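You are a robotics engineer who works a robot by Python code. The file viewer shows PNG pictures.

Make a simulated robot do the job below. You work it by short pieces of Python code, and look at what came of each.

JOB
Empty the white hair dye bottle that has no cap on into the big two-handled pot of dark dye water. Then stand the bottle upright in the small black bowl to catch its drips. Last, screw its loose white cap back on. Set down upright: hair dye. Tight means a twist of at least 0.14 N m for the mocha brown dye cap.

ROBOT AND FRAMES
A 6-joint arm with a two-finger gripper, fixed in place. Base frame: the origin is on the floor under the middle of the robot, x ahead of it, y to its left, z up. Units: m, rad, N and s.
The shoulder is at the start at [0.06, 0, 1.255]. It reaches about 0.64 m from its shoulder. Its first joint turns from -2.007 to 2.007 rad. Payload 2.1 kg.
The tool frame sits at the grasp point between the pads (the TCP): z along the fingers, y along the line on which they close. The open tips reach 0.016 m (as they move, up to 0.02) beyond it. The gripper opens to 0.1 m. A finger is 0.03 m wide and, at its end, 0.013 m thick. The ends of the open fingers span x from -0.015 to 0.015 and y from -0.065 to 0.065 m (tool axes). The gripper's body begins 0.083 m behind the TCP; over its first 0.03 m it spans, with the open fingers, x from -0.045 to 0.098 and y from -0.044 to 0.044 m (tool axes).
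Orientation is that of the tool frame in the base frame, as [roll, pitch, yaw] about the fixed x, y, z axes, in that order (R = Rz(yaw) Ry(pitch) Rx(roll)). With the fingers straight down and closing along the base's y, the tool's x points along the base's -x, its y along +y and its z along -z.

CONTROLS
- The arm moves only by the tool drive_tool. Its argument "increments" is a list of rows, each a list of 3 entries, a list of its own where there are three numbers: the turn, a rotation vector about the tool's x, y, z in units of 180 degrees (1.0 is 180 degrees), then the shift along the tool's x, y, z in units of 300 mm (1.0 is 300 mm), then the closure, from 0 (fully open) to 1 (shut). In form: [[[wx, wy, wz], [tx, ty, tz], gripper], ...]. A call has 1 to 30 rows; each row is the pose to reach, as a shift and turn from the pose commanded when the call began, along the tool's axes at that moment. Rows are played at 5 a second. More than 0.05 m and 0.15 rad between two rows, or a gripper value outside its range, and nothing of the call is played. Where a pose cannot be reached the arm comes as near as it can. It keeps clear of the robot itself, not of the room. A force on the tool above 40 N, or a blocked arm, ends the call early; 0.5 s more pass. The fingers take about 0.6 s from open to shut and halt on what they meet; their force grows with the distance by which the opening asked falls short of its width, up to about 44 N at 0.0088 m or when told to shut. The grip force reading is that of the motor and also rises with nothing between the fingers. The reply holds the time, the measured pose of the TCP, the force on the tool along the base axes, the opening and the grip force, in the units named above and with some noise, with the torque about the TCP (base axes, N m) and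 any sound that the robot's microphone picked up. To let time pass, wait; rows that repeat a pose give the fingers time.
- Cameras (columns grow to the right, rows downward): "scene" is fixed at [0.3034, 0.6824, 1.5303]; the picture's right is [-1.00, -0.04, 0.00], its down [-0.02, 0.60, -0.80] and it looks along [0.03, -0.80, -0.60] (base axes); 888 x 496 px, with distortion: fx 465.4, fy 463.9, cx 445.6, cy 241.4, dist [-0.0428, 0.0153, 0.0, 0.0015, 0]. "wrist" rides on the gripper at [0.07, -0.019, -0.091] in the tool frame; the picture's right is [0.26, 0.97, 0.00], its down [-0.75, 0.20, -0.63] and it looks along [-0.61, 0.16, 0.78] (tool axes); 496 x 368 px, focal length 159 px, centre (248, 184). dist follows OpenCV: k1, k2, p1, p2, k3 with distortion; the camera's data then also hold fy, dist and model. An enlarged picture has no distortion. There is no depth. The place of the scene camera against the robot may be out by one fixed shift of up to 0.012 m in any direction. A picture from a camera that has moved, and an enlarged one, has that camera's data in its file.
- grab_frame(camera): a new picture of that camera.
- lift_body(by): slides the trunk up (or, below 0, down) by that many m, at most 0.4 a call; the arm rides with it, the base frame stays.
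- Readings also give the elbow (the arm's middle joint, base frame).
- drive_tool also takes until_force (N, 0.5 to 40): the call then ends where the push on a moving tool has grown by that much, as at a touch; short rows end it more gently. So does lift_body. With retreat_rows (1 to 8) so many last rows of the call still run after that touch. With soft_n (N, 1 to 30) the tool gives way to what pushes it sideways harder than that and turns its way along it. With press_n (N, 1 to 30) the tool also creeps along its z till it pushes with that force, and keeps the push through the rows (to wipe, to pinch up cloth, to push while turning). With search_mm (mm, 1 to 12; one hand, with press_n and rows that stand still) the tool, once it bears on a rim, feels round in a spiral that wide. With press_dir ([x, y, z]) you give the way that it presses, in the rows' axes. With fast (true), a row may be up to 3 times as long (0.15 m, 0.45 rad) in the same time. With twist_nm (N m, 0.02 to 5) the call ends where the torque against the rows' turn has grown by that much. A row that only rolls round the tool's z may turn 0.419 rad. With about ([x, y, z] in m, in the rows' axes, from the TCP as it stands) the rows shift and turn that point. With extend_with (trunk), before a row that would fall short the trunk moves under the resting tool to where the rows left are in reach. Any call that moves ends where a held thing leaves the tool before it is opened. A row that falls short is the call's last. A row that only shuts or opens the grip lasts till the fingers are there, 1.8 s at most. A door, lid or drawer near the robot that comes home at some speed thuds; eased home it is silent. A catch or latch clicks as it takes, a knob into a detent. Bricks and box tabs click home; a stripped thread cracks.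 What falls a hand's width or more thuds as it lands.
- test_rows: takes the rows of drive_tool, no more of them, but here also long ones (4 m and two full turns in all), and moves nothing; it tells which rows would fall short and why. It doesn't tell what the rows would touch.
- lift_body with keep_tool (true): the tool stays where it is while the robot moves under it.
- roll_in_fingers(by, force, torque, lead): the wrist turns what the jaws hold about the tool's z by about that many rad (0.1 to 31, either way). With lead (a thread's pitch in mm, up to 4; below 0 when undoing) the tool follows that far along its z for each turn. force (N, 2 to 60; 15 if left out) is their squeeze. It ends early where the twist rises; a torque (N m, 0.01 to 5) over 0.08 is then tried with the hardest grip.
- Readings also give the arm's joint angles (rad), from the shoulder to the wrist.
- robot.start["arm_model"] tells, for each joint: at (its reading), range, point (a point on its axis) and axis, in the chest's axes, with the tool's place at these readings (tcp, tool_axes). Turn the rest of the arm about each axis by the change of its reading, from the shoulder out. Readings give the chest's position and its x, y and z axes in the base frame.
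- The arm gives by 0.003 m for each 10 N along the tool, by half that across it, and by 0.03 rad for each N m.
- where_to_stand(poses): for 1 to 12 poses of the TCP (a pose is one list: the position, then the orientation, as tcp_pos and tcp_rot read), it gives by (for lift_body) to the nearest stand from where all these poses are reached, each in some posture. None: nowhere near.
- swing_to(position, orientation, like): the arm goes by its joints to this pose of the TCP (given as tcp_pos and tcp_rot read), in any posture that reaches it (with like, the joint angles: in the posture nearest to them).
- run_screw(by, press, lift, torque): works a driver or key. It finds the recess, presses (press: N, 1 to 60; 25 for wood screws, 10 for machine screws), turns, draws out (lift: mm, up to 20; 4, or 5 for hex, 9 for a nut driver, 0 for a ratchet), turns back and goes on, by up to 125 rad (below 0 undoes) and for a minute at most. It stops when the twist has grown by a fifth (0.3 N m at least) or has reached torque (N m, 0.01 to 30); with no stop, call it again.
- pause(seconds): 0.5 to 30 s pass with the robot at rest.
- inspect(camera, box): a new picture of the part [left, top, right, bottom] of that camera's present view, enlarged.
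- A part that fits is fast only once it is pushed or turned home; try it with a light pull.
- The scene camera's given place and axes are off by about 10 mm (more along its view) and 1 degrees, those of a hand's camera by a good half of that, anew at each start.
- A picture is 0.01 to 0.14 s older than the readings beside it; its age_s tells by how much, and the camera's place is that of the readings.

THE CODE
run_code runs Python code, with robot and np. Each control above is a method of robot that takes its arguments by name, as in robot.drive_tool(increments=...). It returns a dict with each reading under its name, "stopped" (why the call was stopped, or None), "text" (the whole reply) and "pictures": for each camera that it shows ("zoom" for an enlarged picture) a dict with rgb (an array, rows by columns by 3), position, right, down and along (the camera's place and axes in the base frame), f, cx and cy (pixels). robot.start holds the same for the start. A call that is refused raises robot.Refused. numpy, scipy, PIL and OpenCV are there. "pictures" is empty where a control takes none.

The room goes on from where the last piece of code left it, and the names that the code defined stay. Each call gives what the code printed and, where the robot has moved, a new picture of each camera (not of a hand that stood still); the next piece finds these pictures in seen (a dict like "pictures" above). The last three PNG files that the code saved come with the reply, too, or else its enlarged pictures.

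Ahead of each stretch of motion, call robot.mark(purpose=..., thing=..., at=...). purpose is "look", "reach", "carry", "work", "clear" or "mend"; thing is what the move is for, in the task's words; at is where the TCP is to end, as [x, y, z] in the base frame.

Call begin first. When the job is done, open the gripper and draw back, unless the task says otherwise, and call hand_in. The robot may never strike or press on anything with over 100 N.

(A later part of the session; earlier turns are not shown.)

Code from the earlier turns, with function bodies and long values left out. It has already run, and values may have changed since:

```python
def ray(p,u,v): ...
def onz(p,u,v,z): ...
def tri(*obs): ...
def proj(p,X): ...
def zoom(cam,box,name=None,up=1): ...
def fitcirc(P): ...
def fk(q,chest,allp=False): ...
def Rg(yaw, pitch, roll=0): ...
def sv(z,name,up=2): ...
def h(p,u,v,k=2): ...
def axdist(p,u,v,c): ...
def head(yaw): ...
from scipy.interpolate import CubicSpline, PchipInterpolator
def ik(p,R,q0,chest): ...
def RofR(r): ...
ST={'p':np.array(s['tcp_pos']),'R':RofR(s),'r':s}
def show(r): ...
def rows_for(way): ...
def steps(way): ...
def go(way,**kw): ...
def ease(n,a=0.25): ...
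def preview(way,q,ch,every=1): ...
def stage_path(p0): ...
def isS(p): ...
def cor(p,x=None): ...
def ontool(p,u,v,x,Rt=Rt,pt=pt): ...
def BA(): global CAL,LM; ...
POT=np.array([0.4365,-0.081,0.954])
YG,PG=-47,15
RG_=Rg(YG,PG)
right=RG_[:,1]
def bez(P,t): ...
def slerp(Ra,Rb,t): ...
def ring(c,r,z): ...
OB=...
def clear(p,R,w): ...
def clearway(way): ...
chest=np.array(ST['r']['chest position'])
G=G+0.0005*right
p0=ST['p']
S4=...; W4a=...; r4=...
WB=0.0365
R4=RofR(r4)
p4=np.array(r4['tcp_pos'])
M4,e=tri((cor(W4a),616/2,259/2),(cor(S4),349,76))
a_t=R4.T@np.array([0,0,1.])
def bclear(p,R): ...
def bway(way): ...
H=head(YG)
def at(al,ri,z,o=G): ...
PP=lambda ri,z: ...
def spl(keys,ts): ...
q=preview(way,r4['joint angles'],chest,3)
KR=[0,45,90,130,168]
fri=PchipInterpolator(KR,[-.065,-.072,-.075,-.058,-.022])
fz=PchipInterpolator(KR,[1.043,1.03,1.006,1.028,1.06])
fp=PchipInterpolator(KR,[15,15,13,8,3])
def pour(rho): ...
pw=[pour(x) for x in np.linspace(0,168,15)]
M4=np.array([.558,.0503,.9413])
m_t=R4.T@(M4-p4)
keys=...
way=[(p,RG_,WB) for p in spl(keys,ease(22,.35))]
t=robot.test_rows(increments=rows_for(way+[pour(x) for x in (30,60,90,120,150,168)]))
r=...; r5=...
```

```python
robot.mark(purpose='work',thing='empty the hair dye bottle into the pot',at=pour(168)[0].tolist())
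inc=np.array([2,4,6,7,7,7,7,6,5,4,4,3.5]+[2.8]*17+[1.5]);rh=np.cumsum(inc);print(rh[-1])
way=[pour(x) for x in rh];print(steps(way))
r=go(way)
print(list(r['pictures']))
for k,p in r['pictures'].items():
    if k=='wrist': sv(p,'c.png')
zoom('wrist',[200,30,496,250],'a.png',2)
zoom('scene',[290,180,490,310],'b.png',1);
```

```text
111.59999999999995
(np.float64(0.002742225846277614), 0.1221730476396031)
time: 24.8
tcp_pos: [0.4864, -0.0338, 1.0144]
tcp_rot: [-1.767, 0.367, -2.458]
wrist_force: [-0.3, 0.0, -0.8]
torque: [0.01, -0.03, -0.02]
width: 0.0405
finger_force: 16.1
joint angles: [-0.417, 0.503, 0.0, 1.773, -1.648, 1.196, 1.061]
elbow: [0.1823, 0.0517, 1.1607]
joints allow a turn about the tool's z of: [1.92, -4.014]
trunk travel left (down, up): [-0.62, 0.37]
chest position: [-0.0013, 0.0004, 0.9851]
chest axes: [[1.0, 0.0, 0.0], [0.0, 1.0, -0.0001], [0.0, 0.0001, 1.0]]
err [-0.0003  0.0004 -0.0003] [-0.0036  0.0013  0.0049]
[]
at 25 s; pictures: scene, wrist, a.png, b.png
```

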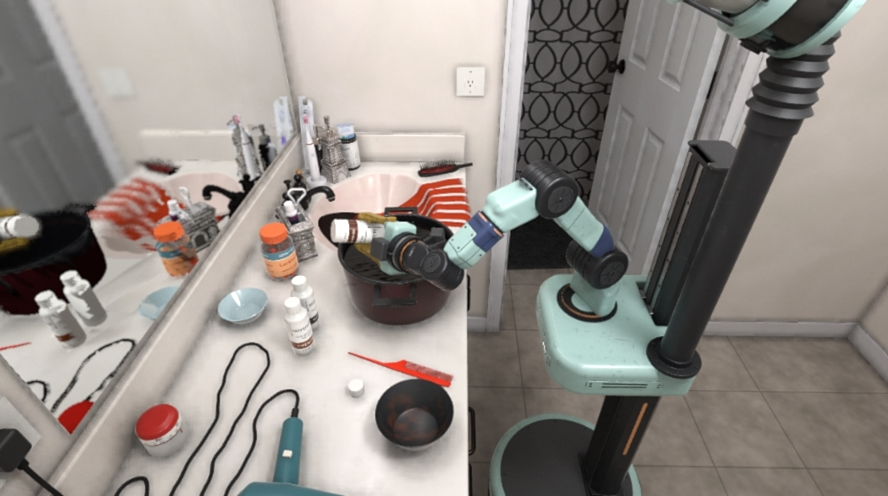

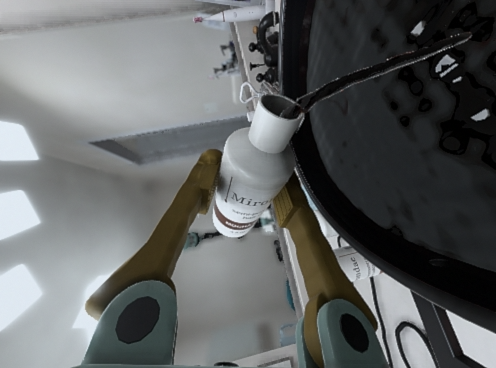

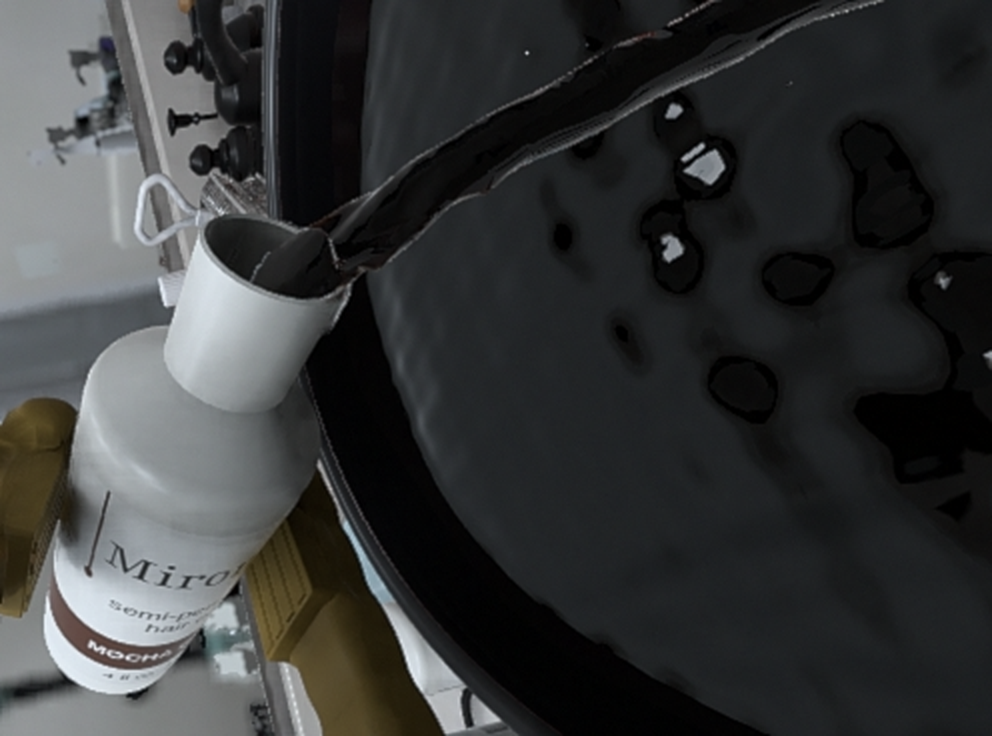

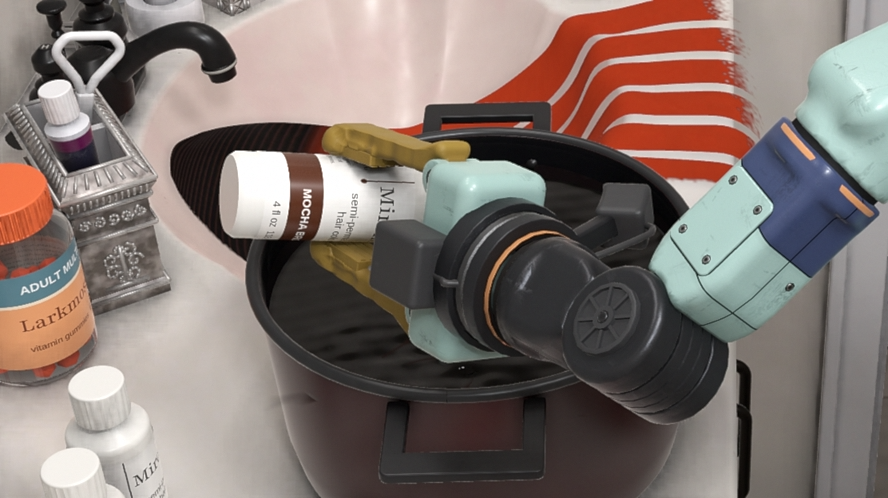

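```python
way=[pour(111.6+(168-111.6)*t) for t in ease(22,.15)]
r=go(way)
zoom('wrist',[170,0,466,220],'a.png',2)
zoom('scene',[290,170,490,300],'b.png',1);
```

```text
time: 33.0
tcp_pos: [0.4516, -0.0664, 1.0609]
tcp_rot: [-1.822, 1.352, -2.635]
wrist_force: [-0.6, 0.6, -0.5]
torque: [-0.01, 0.02, 0.01]
width: 0.0405
finger_force: 15.6
joint angles: [-0.372, 0.288, 0.0, 2.023, -1.794, 1.257, 2.126]
elbow: [0.1445, 0.0329, 1.1875]
joints allow a turn about the tool's z of: [0.873, -5.061]
trunk travel left (down, up): [-0.62, 0.37]
chest position: [-0.0012, 0.0004, 0.9851]
chest axes: [[1.0, 0.0, -0.0001], [0.0, 1.0, -0.0001], [0.0001, 0.0001, 1.0]]
err [-0.001  -0.0004  0.0009] [-0.0007  0.0031  0.0017]
at 33 s; pictures: scene, wrist, a.png, b.png
```

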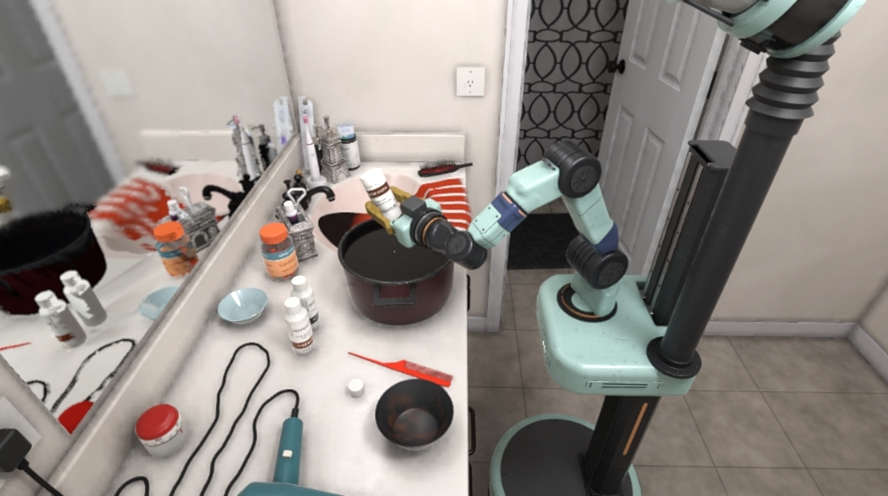

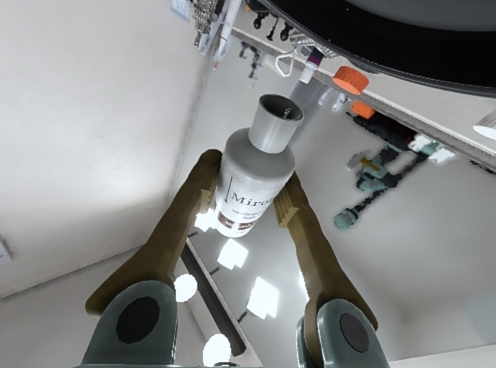

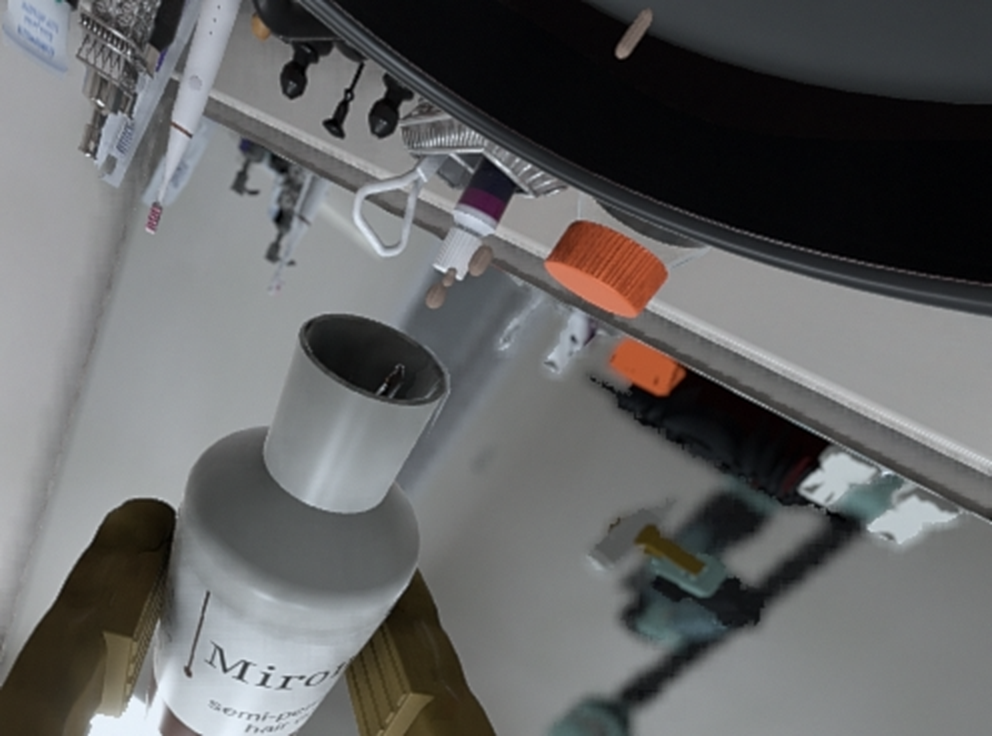

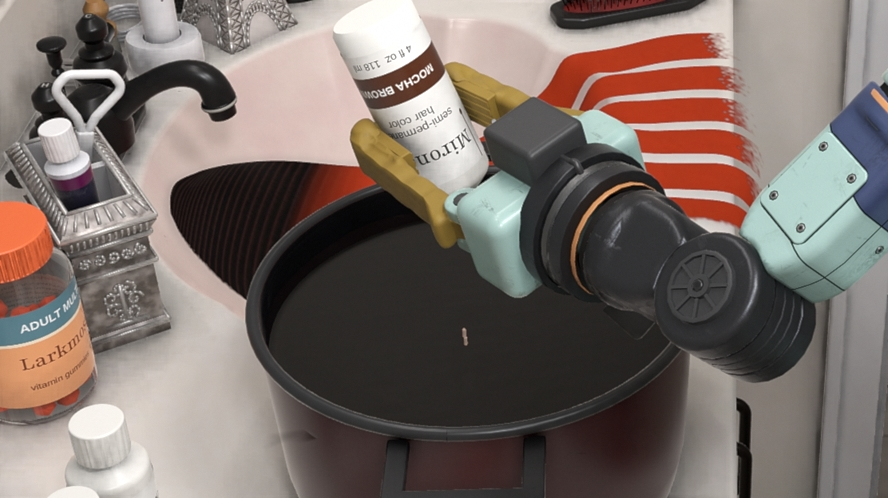

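```python
r=robot.pause(seconds=3);show(r)
zoom('wrist',[170,0,466,220],'a.png',2)
zoom('scene',[290,170,490,300],'b.png',1);
```

```text
time: 37.4
tcp_pos: [0.4516, -0.0662, 1.0611]
tcp_rot: [-1.822, 1.352, -2.635]
wrist_force: [0.5, -0.1, -0.8]
mean force: [0.03, 0.04, -0.2]
torque: [-0.01, -0.02, -0.04]
width: 0.0405
finger_force: 15.5
joint angles: [-0.372, 0.288, 0.0, 2.023, -1.792, 1.257, 2.126]
elbow: [0.1445, 0.0329, 1.1875]
trunk travel left (down, up): [-0.62, 0.37]
chest position: [-0.0012, 0.0005, 0.9851]
chest axes: [[1.0, 0.0, -0.0001], [0.0, 1.0, -0.0002], [0.0001, 0.0002, 1.0]]
at 37 s; pictures: scene, wrist, a.png, b.png
```

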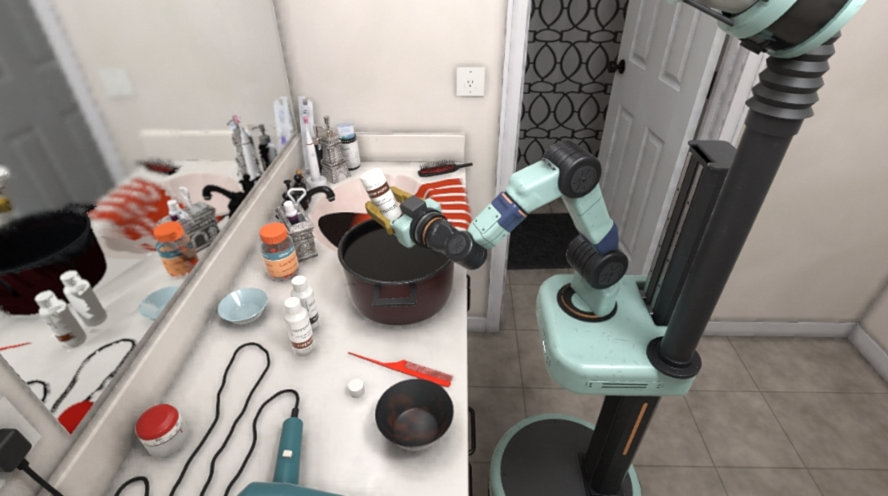

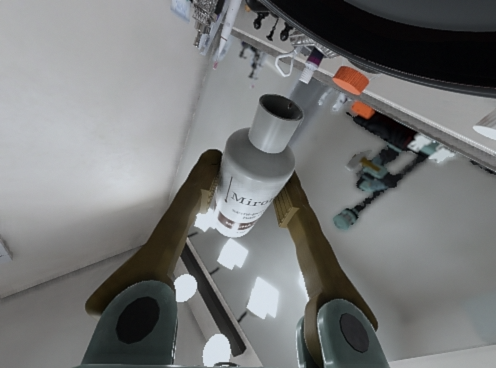

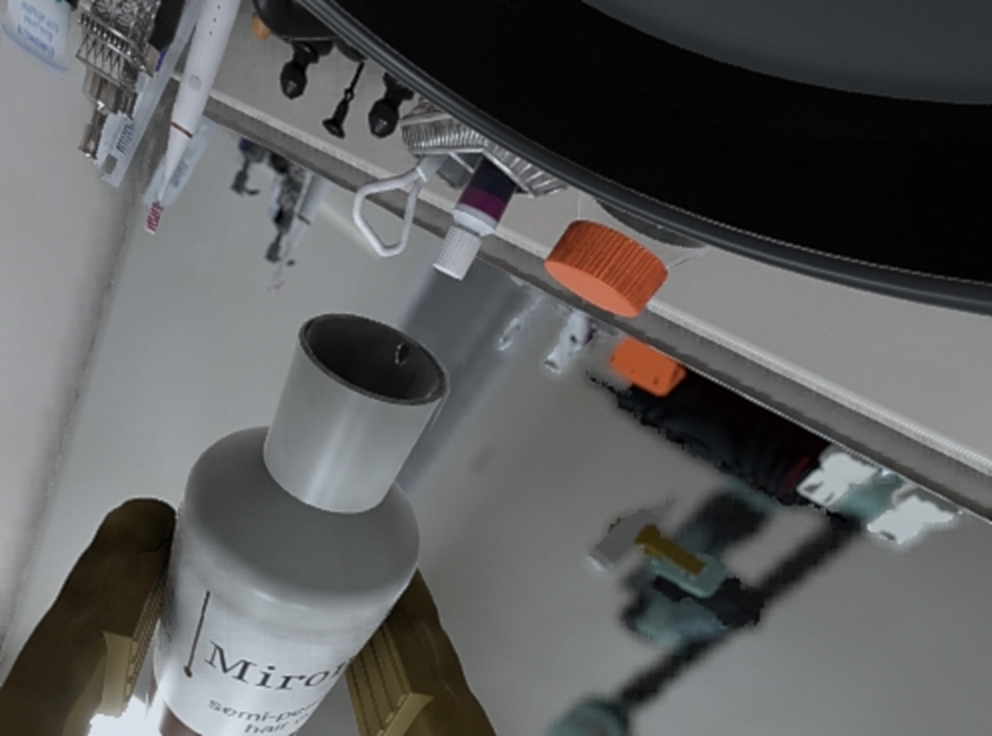

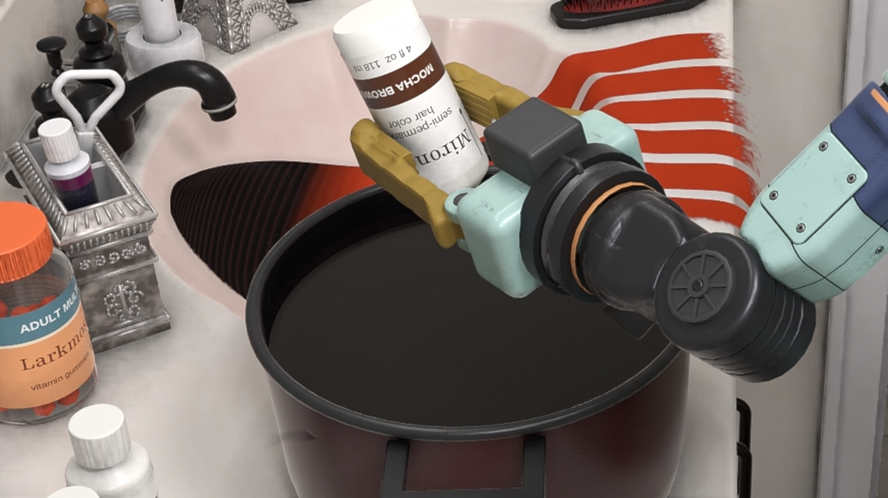

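```python
r=robot.pause(seconds=2);print(r['mean force'])
zoom('wrist',[210,40,370,160],'a.png',2)
PL=np.array([0.377,0.249,0.]);YP=-15
RP=Rg(YP,15)
b_t=m_t-0.1213*a_t
print('axis at place',RP@a_t,'base off',RP@b_t)
PT_=PL+[0,0,0.823]-RP@b_t;print(PT_)
q=preview([(PP(-.065,1.05),RG_,0),(np.array([.41,.15,1.04]),Rg(-30,15),0),(PT_+[0,0,.08],RP,0),(PT_,RP,0)],r5['joint angles'],chest)
ch2=chest+[0,0,.135]
C=LM['cap'].copy()
for hd in (0,5,10):
    q2=preview([(PT_+[0,0,.135],RP,0),(np.array([.45,.21,.98]),Rg(-5,50),0),(np.r_[C[:2],.845],Rg(hd,74),0),(PL+[0,0,.955],Rg(hd+15,74),0),(PL+[0,0,.955],Rg(hd+15,90),0)],q,ch2)
```

```text
[-0.28, -0.09, -0.41]
axis at place [0.0022 0.0041 1.    ] base off [ 0.0027 -0.0012 -0.0642]
[0.3743 0.2502 0.8872]
0 [ 0.484 -0.037  1.05 ] [-0.4   0.4   0.    1.66 -1.49  1.14 -1.15] 0.0 [0.339 0.119 1.107]
1 [0.41 0.15 1.04] [-0.99  0.42  0.    1.68 -1.37  1.39 -1.07] 0.0 [0.226 0.256 1.097]
2 [0.374 0.25  0.967] [-1.22  0.65  0.    1.67 -1.43  1.33 -0.85] 0.0 [0.169 0.305 1.024]
3 [0.374 0.25  0.887] [-1.22  0.9   0.    1.67 -1.5   1.31 -0.59] 0.0 [0.169 0.305 0.944]
0 [0.374 0.25  1.022] [-1.22  0.9   0.    1.67 -1.5   1.31 -0.59] 0.0 [0.169 0.305 1.079]
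1 [0.45 0.21 0.98] [-0.73  0.72  0.    1.6  -1.07  0.56 -1.47] 0.0 [0.309 0.222 1.149]
2 [0.488 0.181 0.845] [-0.46  1.39  0.    0.69 -0.17  0.81 -2.59] 0.0 [0.428 0.181 1.056]
3 [0.377 0.249 0.955] [-0.73  0.74  0.    1.47 -0.2   0.7  -2.54] 0.0 [0.318 0.233 1.166]
4 [0.377 0.249 0.955] [-0.66  1.03  0.    0.85 -0.    1.27 -2.74] 0.0 [0.377 0.249 1.175]
0 [0.374 0.25  1.022] [-1.22  0.9   0.    1.67 -1.5   1.31 -0.59] 0.0 [0.169 0.305 1.079]
1 [0.45 0.21 0.98] [-0.73  0.72  0.    1.6  -1.07  0.56 -1.47] 0.0 [0.309 0.222 1.149]
2 [0.488 0.181 0.845] [-0.44  1.37  0.    0.74 -0.14  0.78 -2.7 ] 0.0 [0.428 0.176 1.056]
3 [0.377 0.249 0.955] [-0.72  0.73  0.    1.49 -0.16  0.67 -2.66] 0.0 [0.32  0.228 1.166]
4 [0.377 0.249 0.955] [-0.66  1.03  0.    0.85 -0.    1.27 -2.83] 0.0 [0.377 0.249 1.175]
0 [0.374 0.25  1.022] [-1.22  0.9   0.    1.67 -1.5   1.31 -0.59] 0.0 [0.169 0.305 1.079]
1 [0.45 0.21 0.98] [-0.73  0.72  0.    1.6  -1.07  0.56 -1.47] 0.0 [0.309 0.222 1.149]
2 [0.488 0.181 0.845] [-0.43  1.36  0.    0.77 -0.1   0.75 -2.82] 0.0 [0.428 0.17  1.056]
3 [0.377 0.249 0.955] [-0.7   0.72  0.    1.5  -0.12  0.65 -2.79] 0.0 [0.322 0.223 1.166]
4 [0.377 0.249 0.955] [-0.66  1.03  0.    0.85 -0.    1.27 -2.91] 0.0 [0.377 0.249 1.175]
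at 39 s; pictures: scene, wrist, a.png
```

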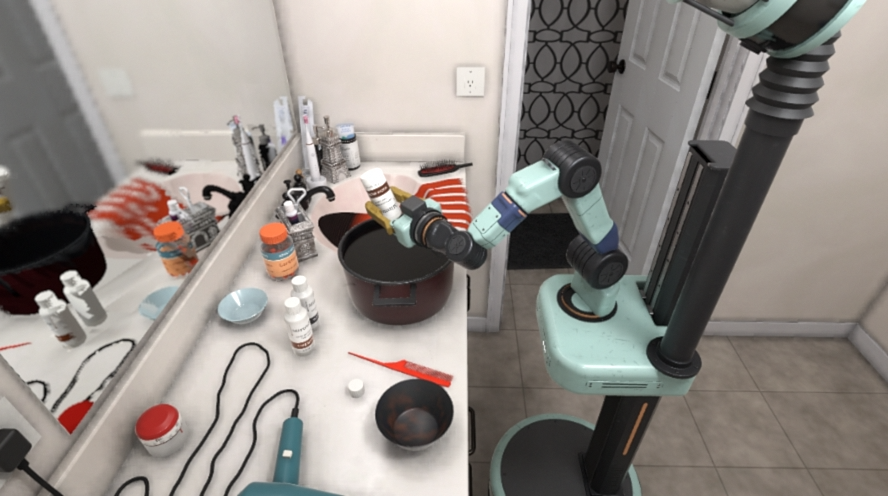

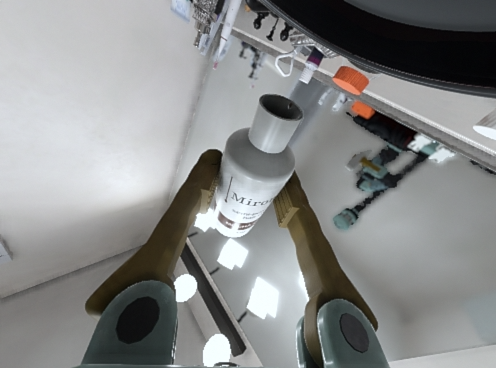

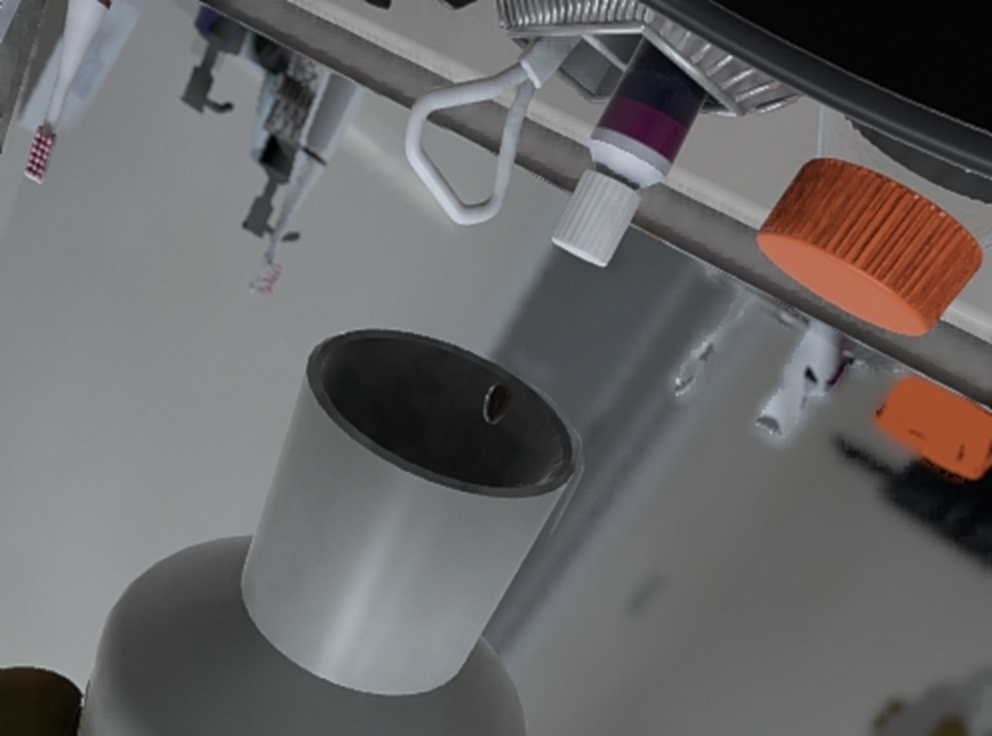

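```python
robot.mark(purpose='carry',thing='empty hair dye bottle to the small black bowl',at=PT_.tolist())
p0=ST['p'];pe=np.array([0.447,-0.03,1.048])
way=[]
for t in ease(25,.18):
    rho=168*(1-t)
    way.append((bez([p0,[.468,-.052,1.052],pe],t),Rg(YG,float(fp(rho)),rho),WB))
print(clearway(way),bway(way),steps(way))
assert steps(way)[1]<.15 and min(clearway(way).values())>.008 and min(bway(way).values())>.01
r=go(way)
keys=np.array([pe,[.425,.07,1.046],[.40,.17,1.025],PT_+[.006,-.015,.09],PT_+[0,0,.05],PT_+[0,0,.012]])
ts=ease(22,.3)
way=[(p,Rg(YG+(YP-YG)*min(1,t/.8),15),WB) for p,t in zip(spl(keys,ts),ts)]
print(clearway(way),bway(way),steps(way),clear(PT_,RP,.041)['bowl'],clear(PT_,RP,.065)['bowl'])
t=robot.test_rows(increments=rows_for(way));print(t['text'])
assert not r['stopped'] and 'every row' in t['text'] and min(clearway(way).values())>.008 and min(bway(way).values())>.01
r=r6=go(way)
W6a=zoom('wrist',[110,60,380,300],'a.png',2)
S6=zoom('scene',[340,345,520,460],'b.png',2)
```

```text
{'pot': np.float64(0.0152), 'handle': np.float64(0.0452), 'ches': np.float64(0.1719), 'blk': np.float64(0.1501), 'bowl': np.float64(0.169), 'cap': np.float64(0.2313)} {'pot': 0.0468, 'handle': 0.061, 'ches': 0.1447, 'blk': 0.1208, 'bowl': 0.2352, 'cap': 0.2288} (np.float64(0.0026043587607498535), 0.14450545426409564)
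time: 44.6
tcp_pos: [0.445, -0.0293, 1.0483]
tcp_rot: [3.137, -1.311, -0.814]
wrist_force: [0.4, 0.0, 0.1]
torque: [0.01, -0.03, 0.04]
width: 0.0405
finger_force: 15.7
joint angles: [-0.48, 0.26, 0.0, 1.881, -1.489, 1.204, -1.054]
elbow: [0.1336, 0.038, 1.1875]
joints allow a turn about the tool's z of: [4.014, -1.92]
trunk travel left (down, up): [-0.62, 0.37]
chest position: [-0.0012, 0.0005, 0.9851]
chest axes: [[1.0, 0.0, -0.0001], [0.0, 1.0, -0.0002], [0.0001, 0.0002, 1.0]]
err [-0.002   0.0007  0.0003] [-0.0023 -0.0005  0.0019]
{'pot': np.float64(0.0712), 'handle': np.float64(0.0784), 'ches': np.float64(0.1562), 'blk': np.float64(0.1493), 'bowl': np.float64(0.0221), 'cap': np.float64(0.106)} {'pot': 0.0275, 'handle': 0.037, 'ches': 0.15, 'blk': 0.1424, 'bowl': 0.0383, 'cap': 0.0949} (np.float64(0.025747869298275758), 0.0453332273245281) 0.010322346855350658 0.007034984238817254
every row is in reach
time: 49.5
tcp_pos: [0.3721, 0.2496, 0.8991]
tcp_rot: [-3.138, -1.308, -0.266]
wrist_force: [-0.5, 0.1, -0.4]
torque: [-0.02, -0.01, 0.01]
width: 0.0405
finger_force: 16.0
joint angles: [-1.23, 0.853, 0.0, 1.693, -1.487, 1.311, -0.616]
elbow: [0.1202, 0.1756, 1.106]
joints allow a turn about the tool's z of: [3.491, -2.269]
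trunk travel left (down, up): [-0.62, 0.37]
chest position: [-0.0013, 0.0006, 0.9851]
chest axes: [[1.0, 0.0, 0.0], [0.0, 1.0, -0.0003], [0.0, 0.0003, 1.0]]
err [-0.0022 -0.0006 -0.0001] [ 0.0012  0.0007 -0.0007]
at 49 s; pictures: scene, wrist, a.png, b.png
```

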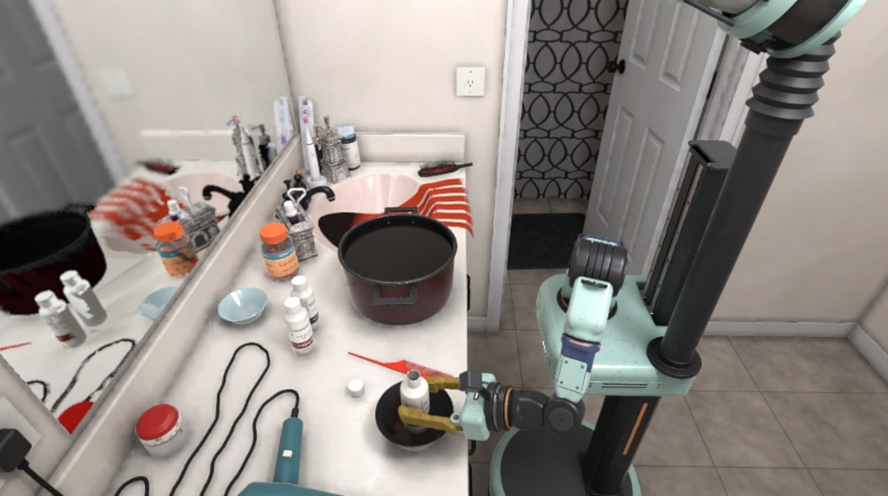

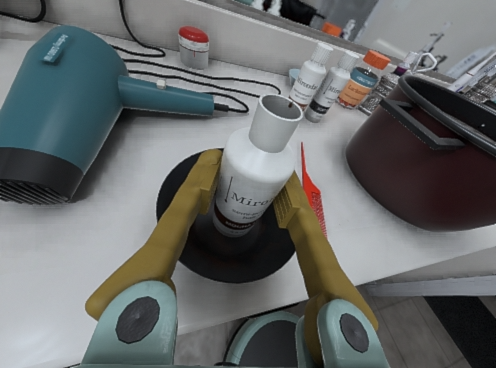

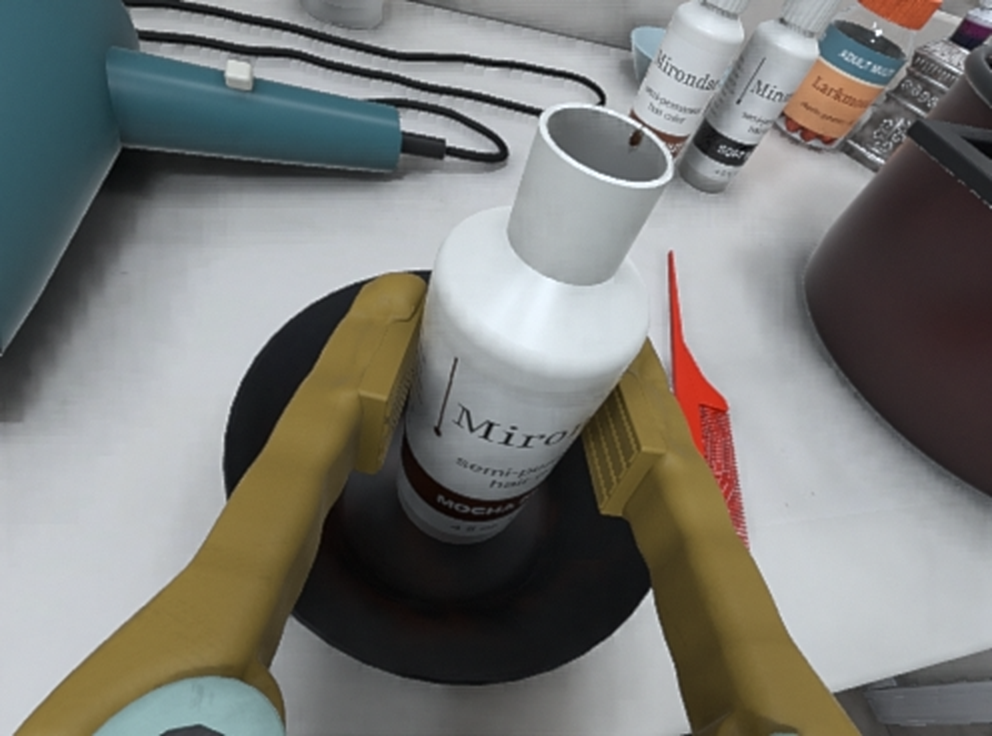

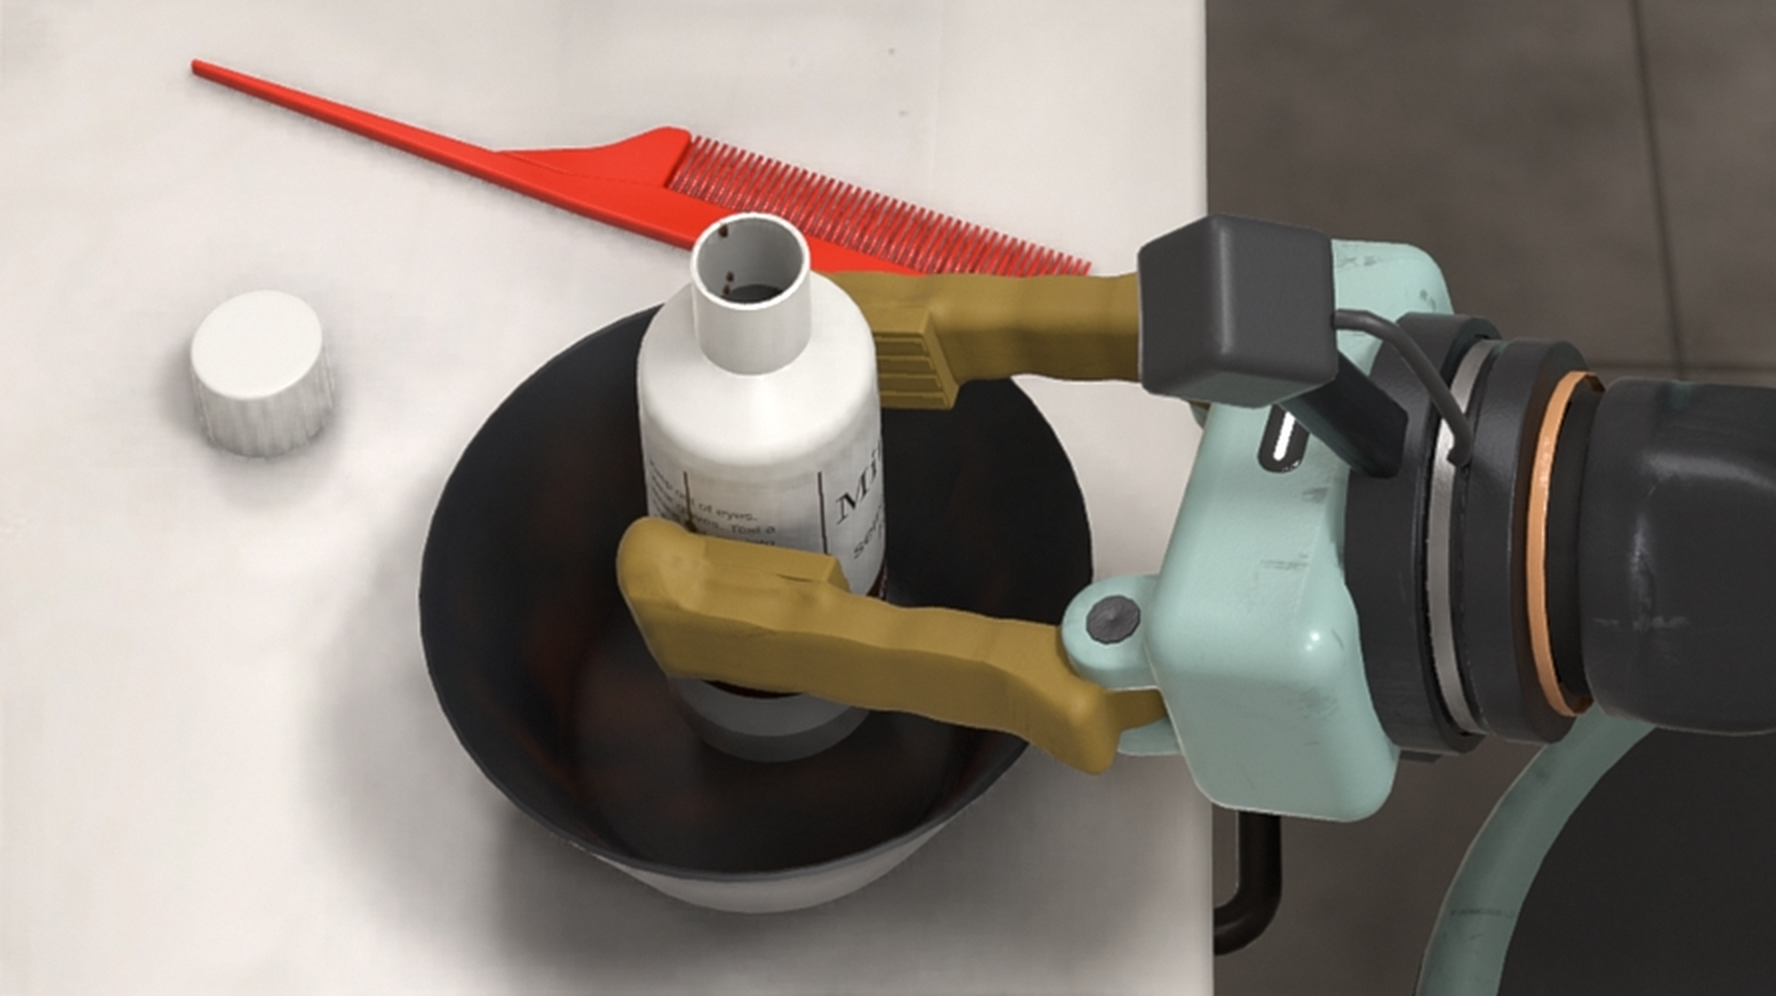

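```python
print(tri((cor(W6a),605/2,146/2),(cor(S6),751/2,261/2)),np.array(r6['tcp_pos'])+RofR(r6)@m_t)
print(fitcirc([onz(cor(W6a),u/2,v/2,0.872) for u,v in [(223,450),(260,345),(345,285),(420,270),(295,620),(380,673),(470,685),(570,662),(648,595)]]))
p0=ST['p']
way=[(p0+[0.001*min(1,i/2),0,-0.002*i],RP,WB) for i in range(1,10)]
r=r7=go(way,until_force=2.5)
S7=zoom('scene',[340,345,520,460],'b.png',2)
print('base',np.array(r['tcp_pos'])+RofR(r)@b_t)
```

```text
(array([0.3772, 0.2477, 0.9562]), [0.0, 0.0]) [0.3751 0.2488 0.9562]
(array([0.3791, 0.2502]), np.float64(0.062138907945792125), np.float64(0.0005631706309722415))
time: 51.5
tcp_pos: [0.3745, 0.2504, 0.8872]
tcp_rot: [-3.135, -1.312, -0.268]
wrist_force: [0.0, 0.4, 0.5]
torque: [0.01, 0.0, 0.0]
width: 0.0405
finger_force: 16.5
joint angles: [-1.227, 0.897, 0.0, 1.676, -1.497, 1.307, -0.586]
elbow: [0.1234, 0.1744, 1.0981]
joints allow a turn about the tool's z of: [3.491, -2.269]
trunk travel left (down, up): [-0.62, 0.37]
chest position: [-0.0014, 0.0006, 0.9851]
chest axes: [[1.0, 0.0, 0.0001], [0.0, 1.0, -0.0003], [-0.0001, 0.0003, 1.0]]
stopped in row 8: the force on the tool changed by as much as was asked; the commanded pose now lies on the row's line, as far along as the tool got
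err [-0.0008  0.0002  0.006 ] [ 0.0009 -0.0033  0.0002]
base [0.3774 0.2493 0.823 ]
at 51 s; pictures: scene, wrist, b.png
```

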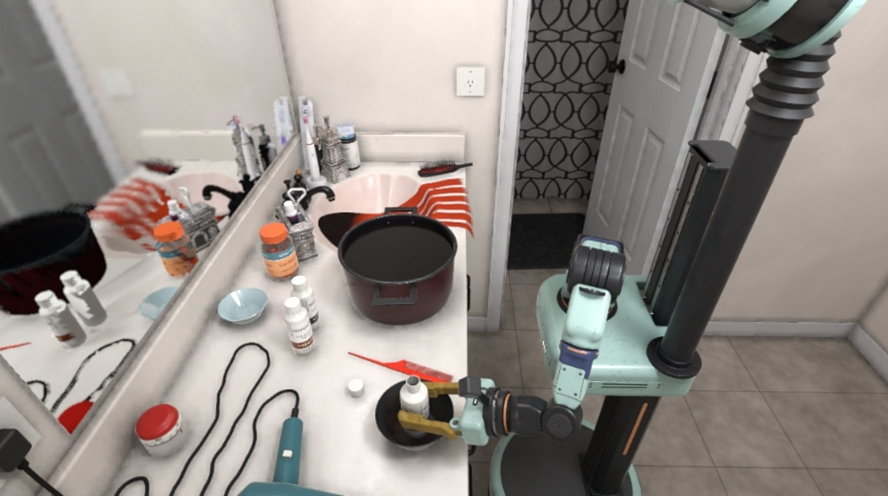

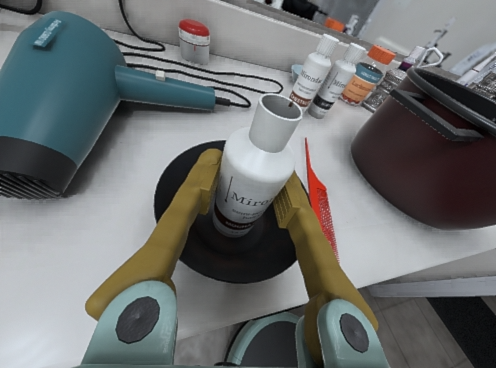

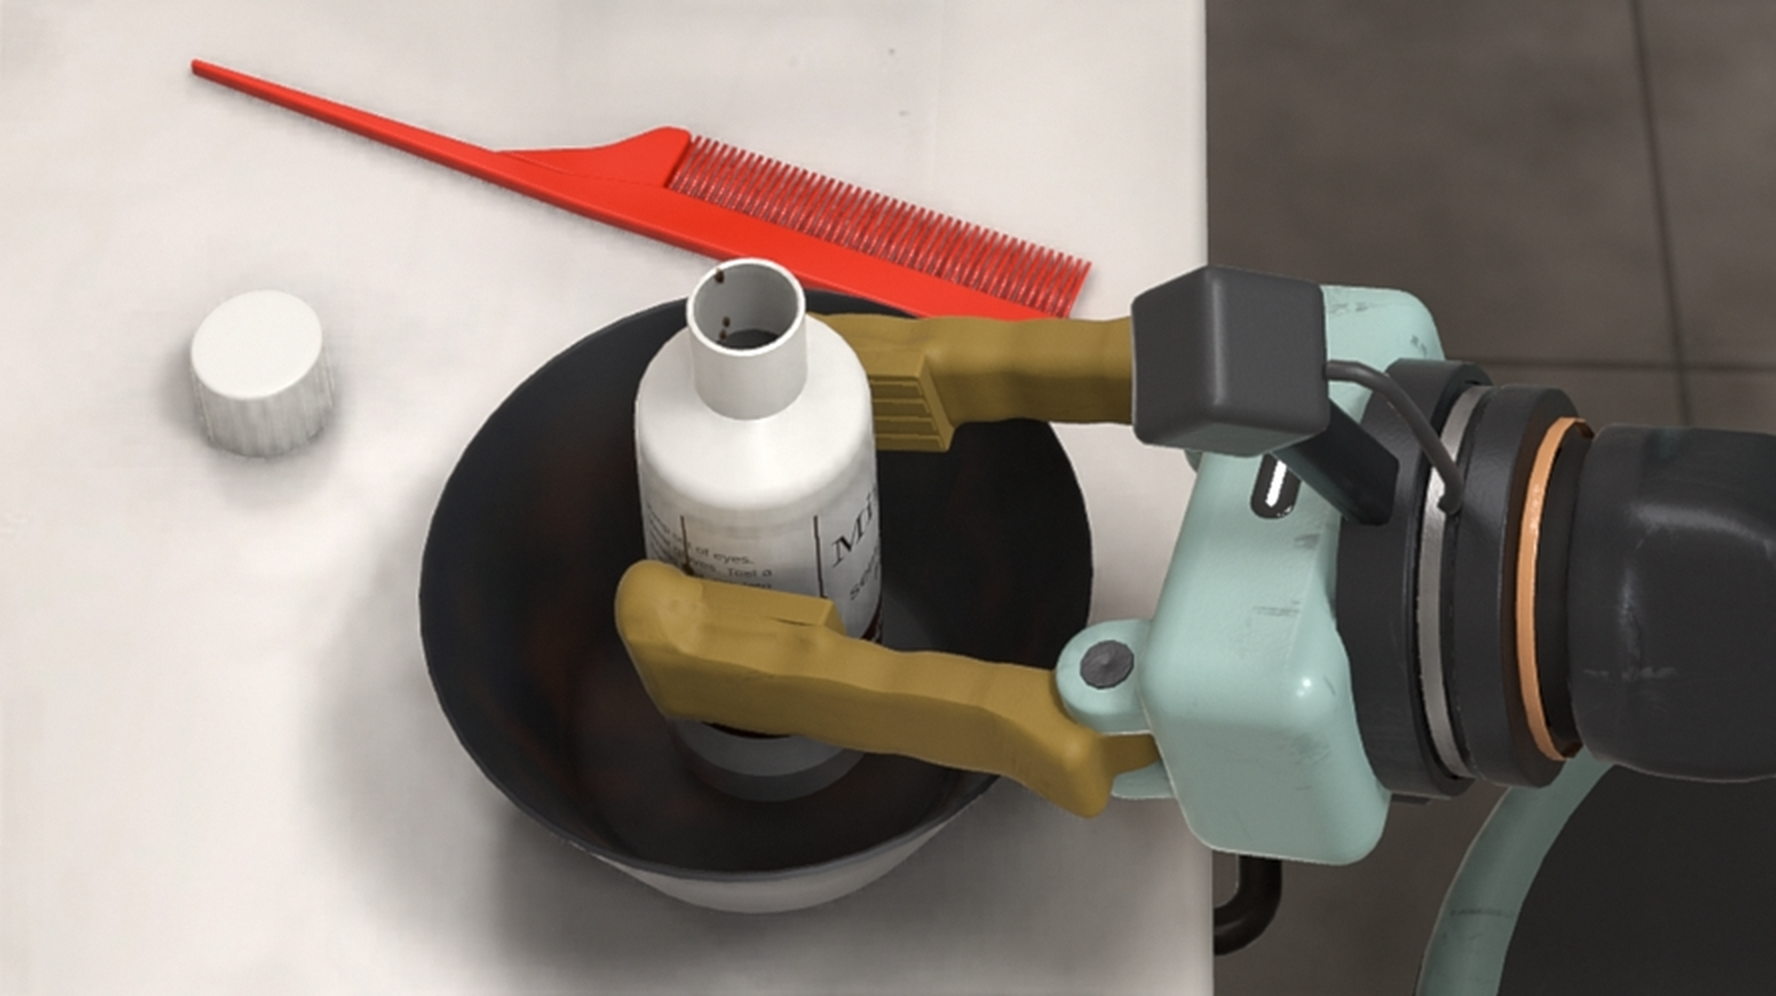

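```python
ST.update(p=np.array([PT_[0]+.001,PT_[1],0.8872]),R=RP)
robot.mark(purpose='clear',thing='hair dye bottle in the bowl',at=(ST['p']+[0,0,.135]).tolist())
r=go([(ST['p'],RP,0.06)])
W7=zoom('wrist',[170,60,350,260])
assert r['width']>0.055
r=r8=robot.lift_body(by=0.135);show(r)
ST.update(p=ST['p']+[0,0,.135],r=r)
W8a=zoom('wrist',[130,190,370,368],'a.png',2)
S8=zoom('scene',[335,370,483,453],'b.png',2)
sv(W7,'c.png')
```

```text
time: 52.2
tcp_pos: [0.3745, 0.2507, 0.887]
tcp_rot: [-3.136, -1.309, -0.266]
wrist_force: [-0.1, -0.1, -0.3]
mean force: [-0.08, 0.0, 0.12]
torque: [-0.01, -0.02, -0.02]
width: 0.0596
finger_force: 0.0
joint angles: [-1.229, 0.899, 0.0, 1.674, -1.496, 1.309, -0.588]
elbow: [0.1245, 0.1814, 1.095]
joints allow a turn about the tool's z of: [3.491, -2.269]
trunk travel left (down, up): [-0.62, 0.37]
chest position: [-0.0013, 0.0006, 0.9851]
chest axes: [[1.0, 0.0, 0.0], [0.0, 1.0, -0.0003], [0.0, 0.0003, 1.0]]
err [-0.0008  0.0005 -0.0002] [ 0.0014 -0.0004  0.0012]
time: 54.4
tcp_pos: [0.3737, 0.2493, 1.0233]
tcp_rot: [-3.133, -1.311, -0.268]
wrist_force: [-0.1, 1.2, 0.2]
torque: [0.03, -0.02, 0.01]
width: 0.0596
finger_force: 0.1
joint angles: [-1.227, 0.895, 0.0, 1.679, -1.497, 1.307, -0.586]
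elbow: [0.1223, 0.175, 1.2333]
trunk travel left (down, up): [-0.755, 0.235]
chest position: [0.0002, -0.0, 1.1202]
chest axes: [[1.0, 0.0, 0.0], [0.0, 1.0, -0.0004], [0.0, 0.0004, 1.0]]
at 54 s; pictures: scene, wrist, a.png, b.png, c.png
```

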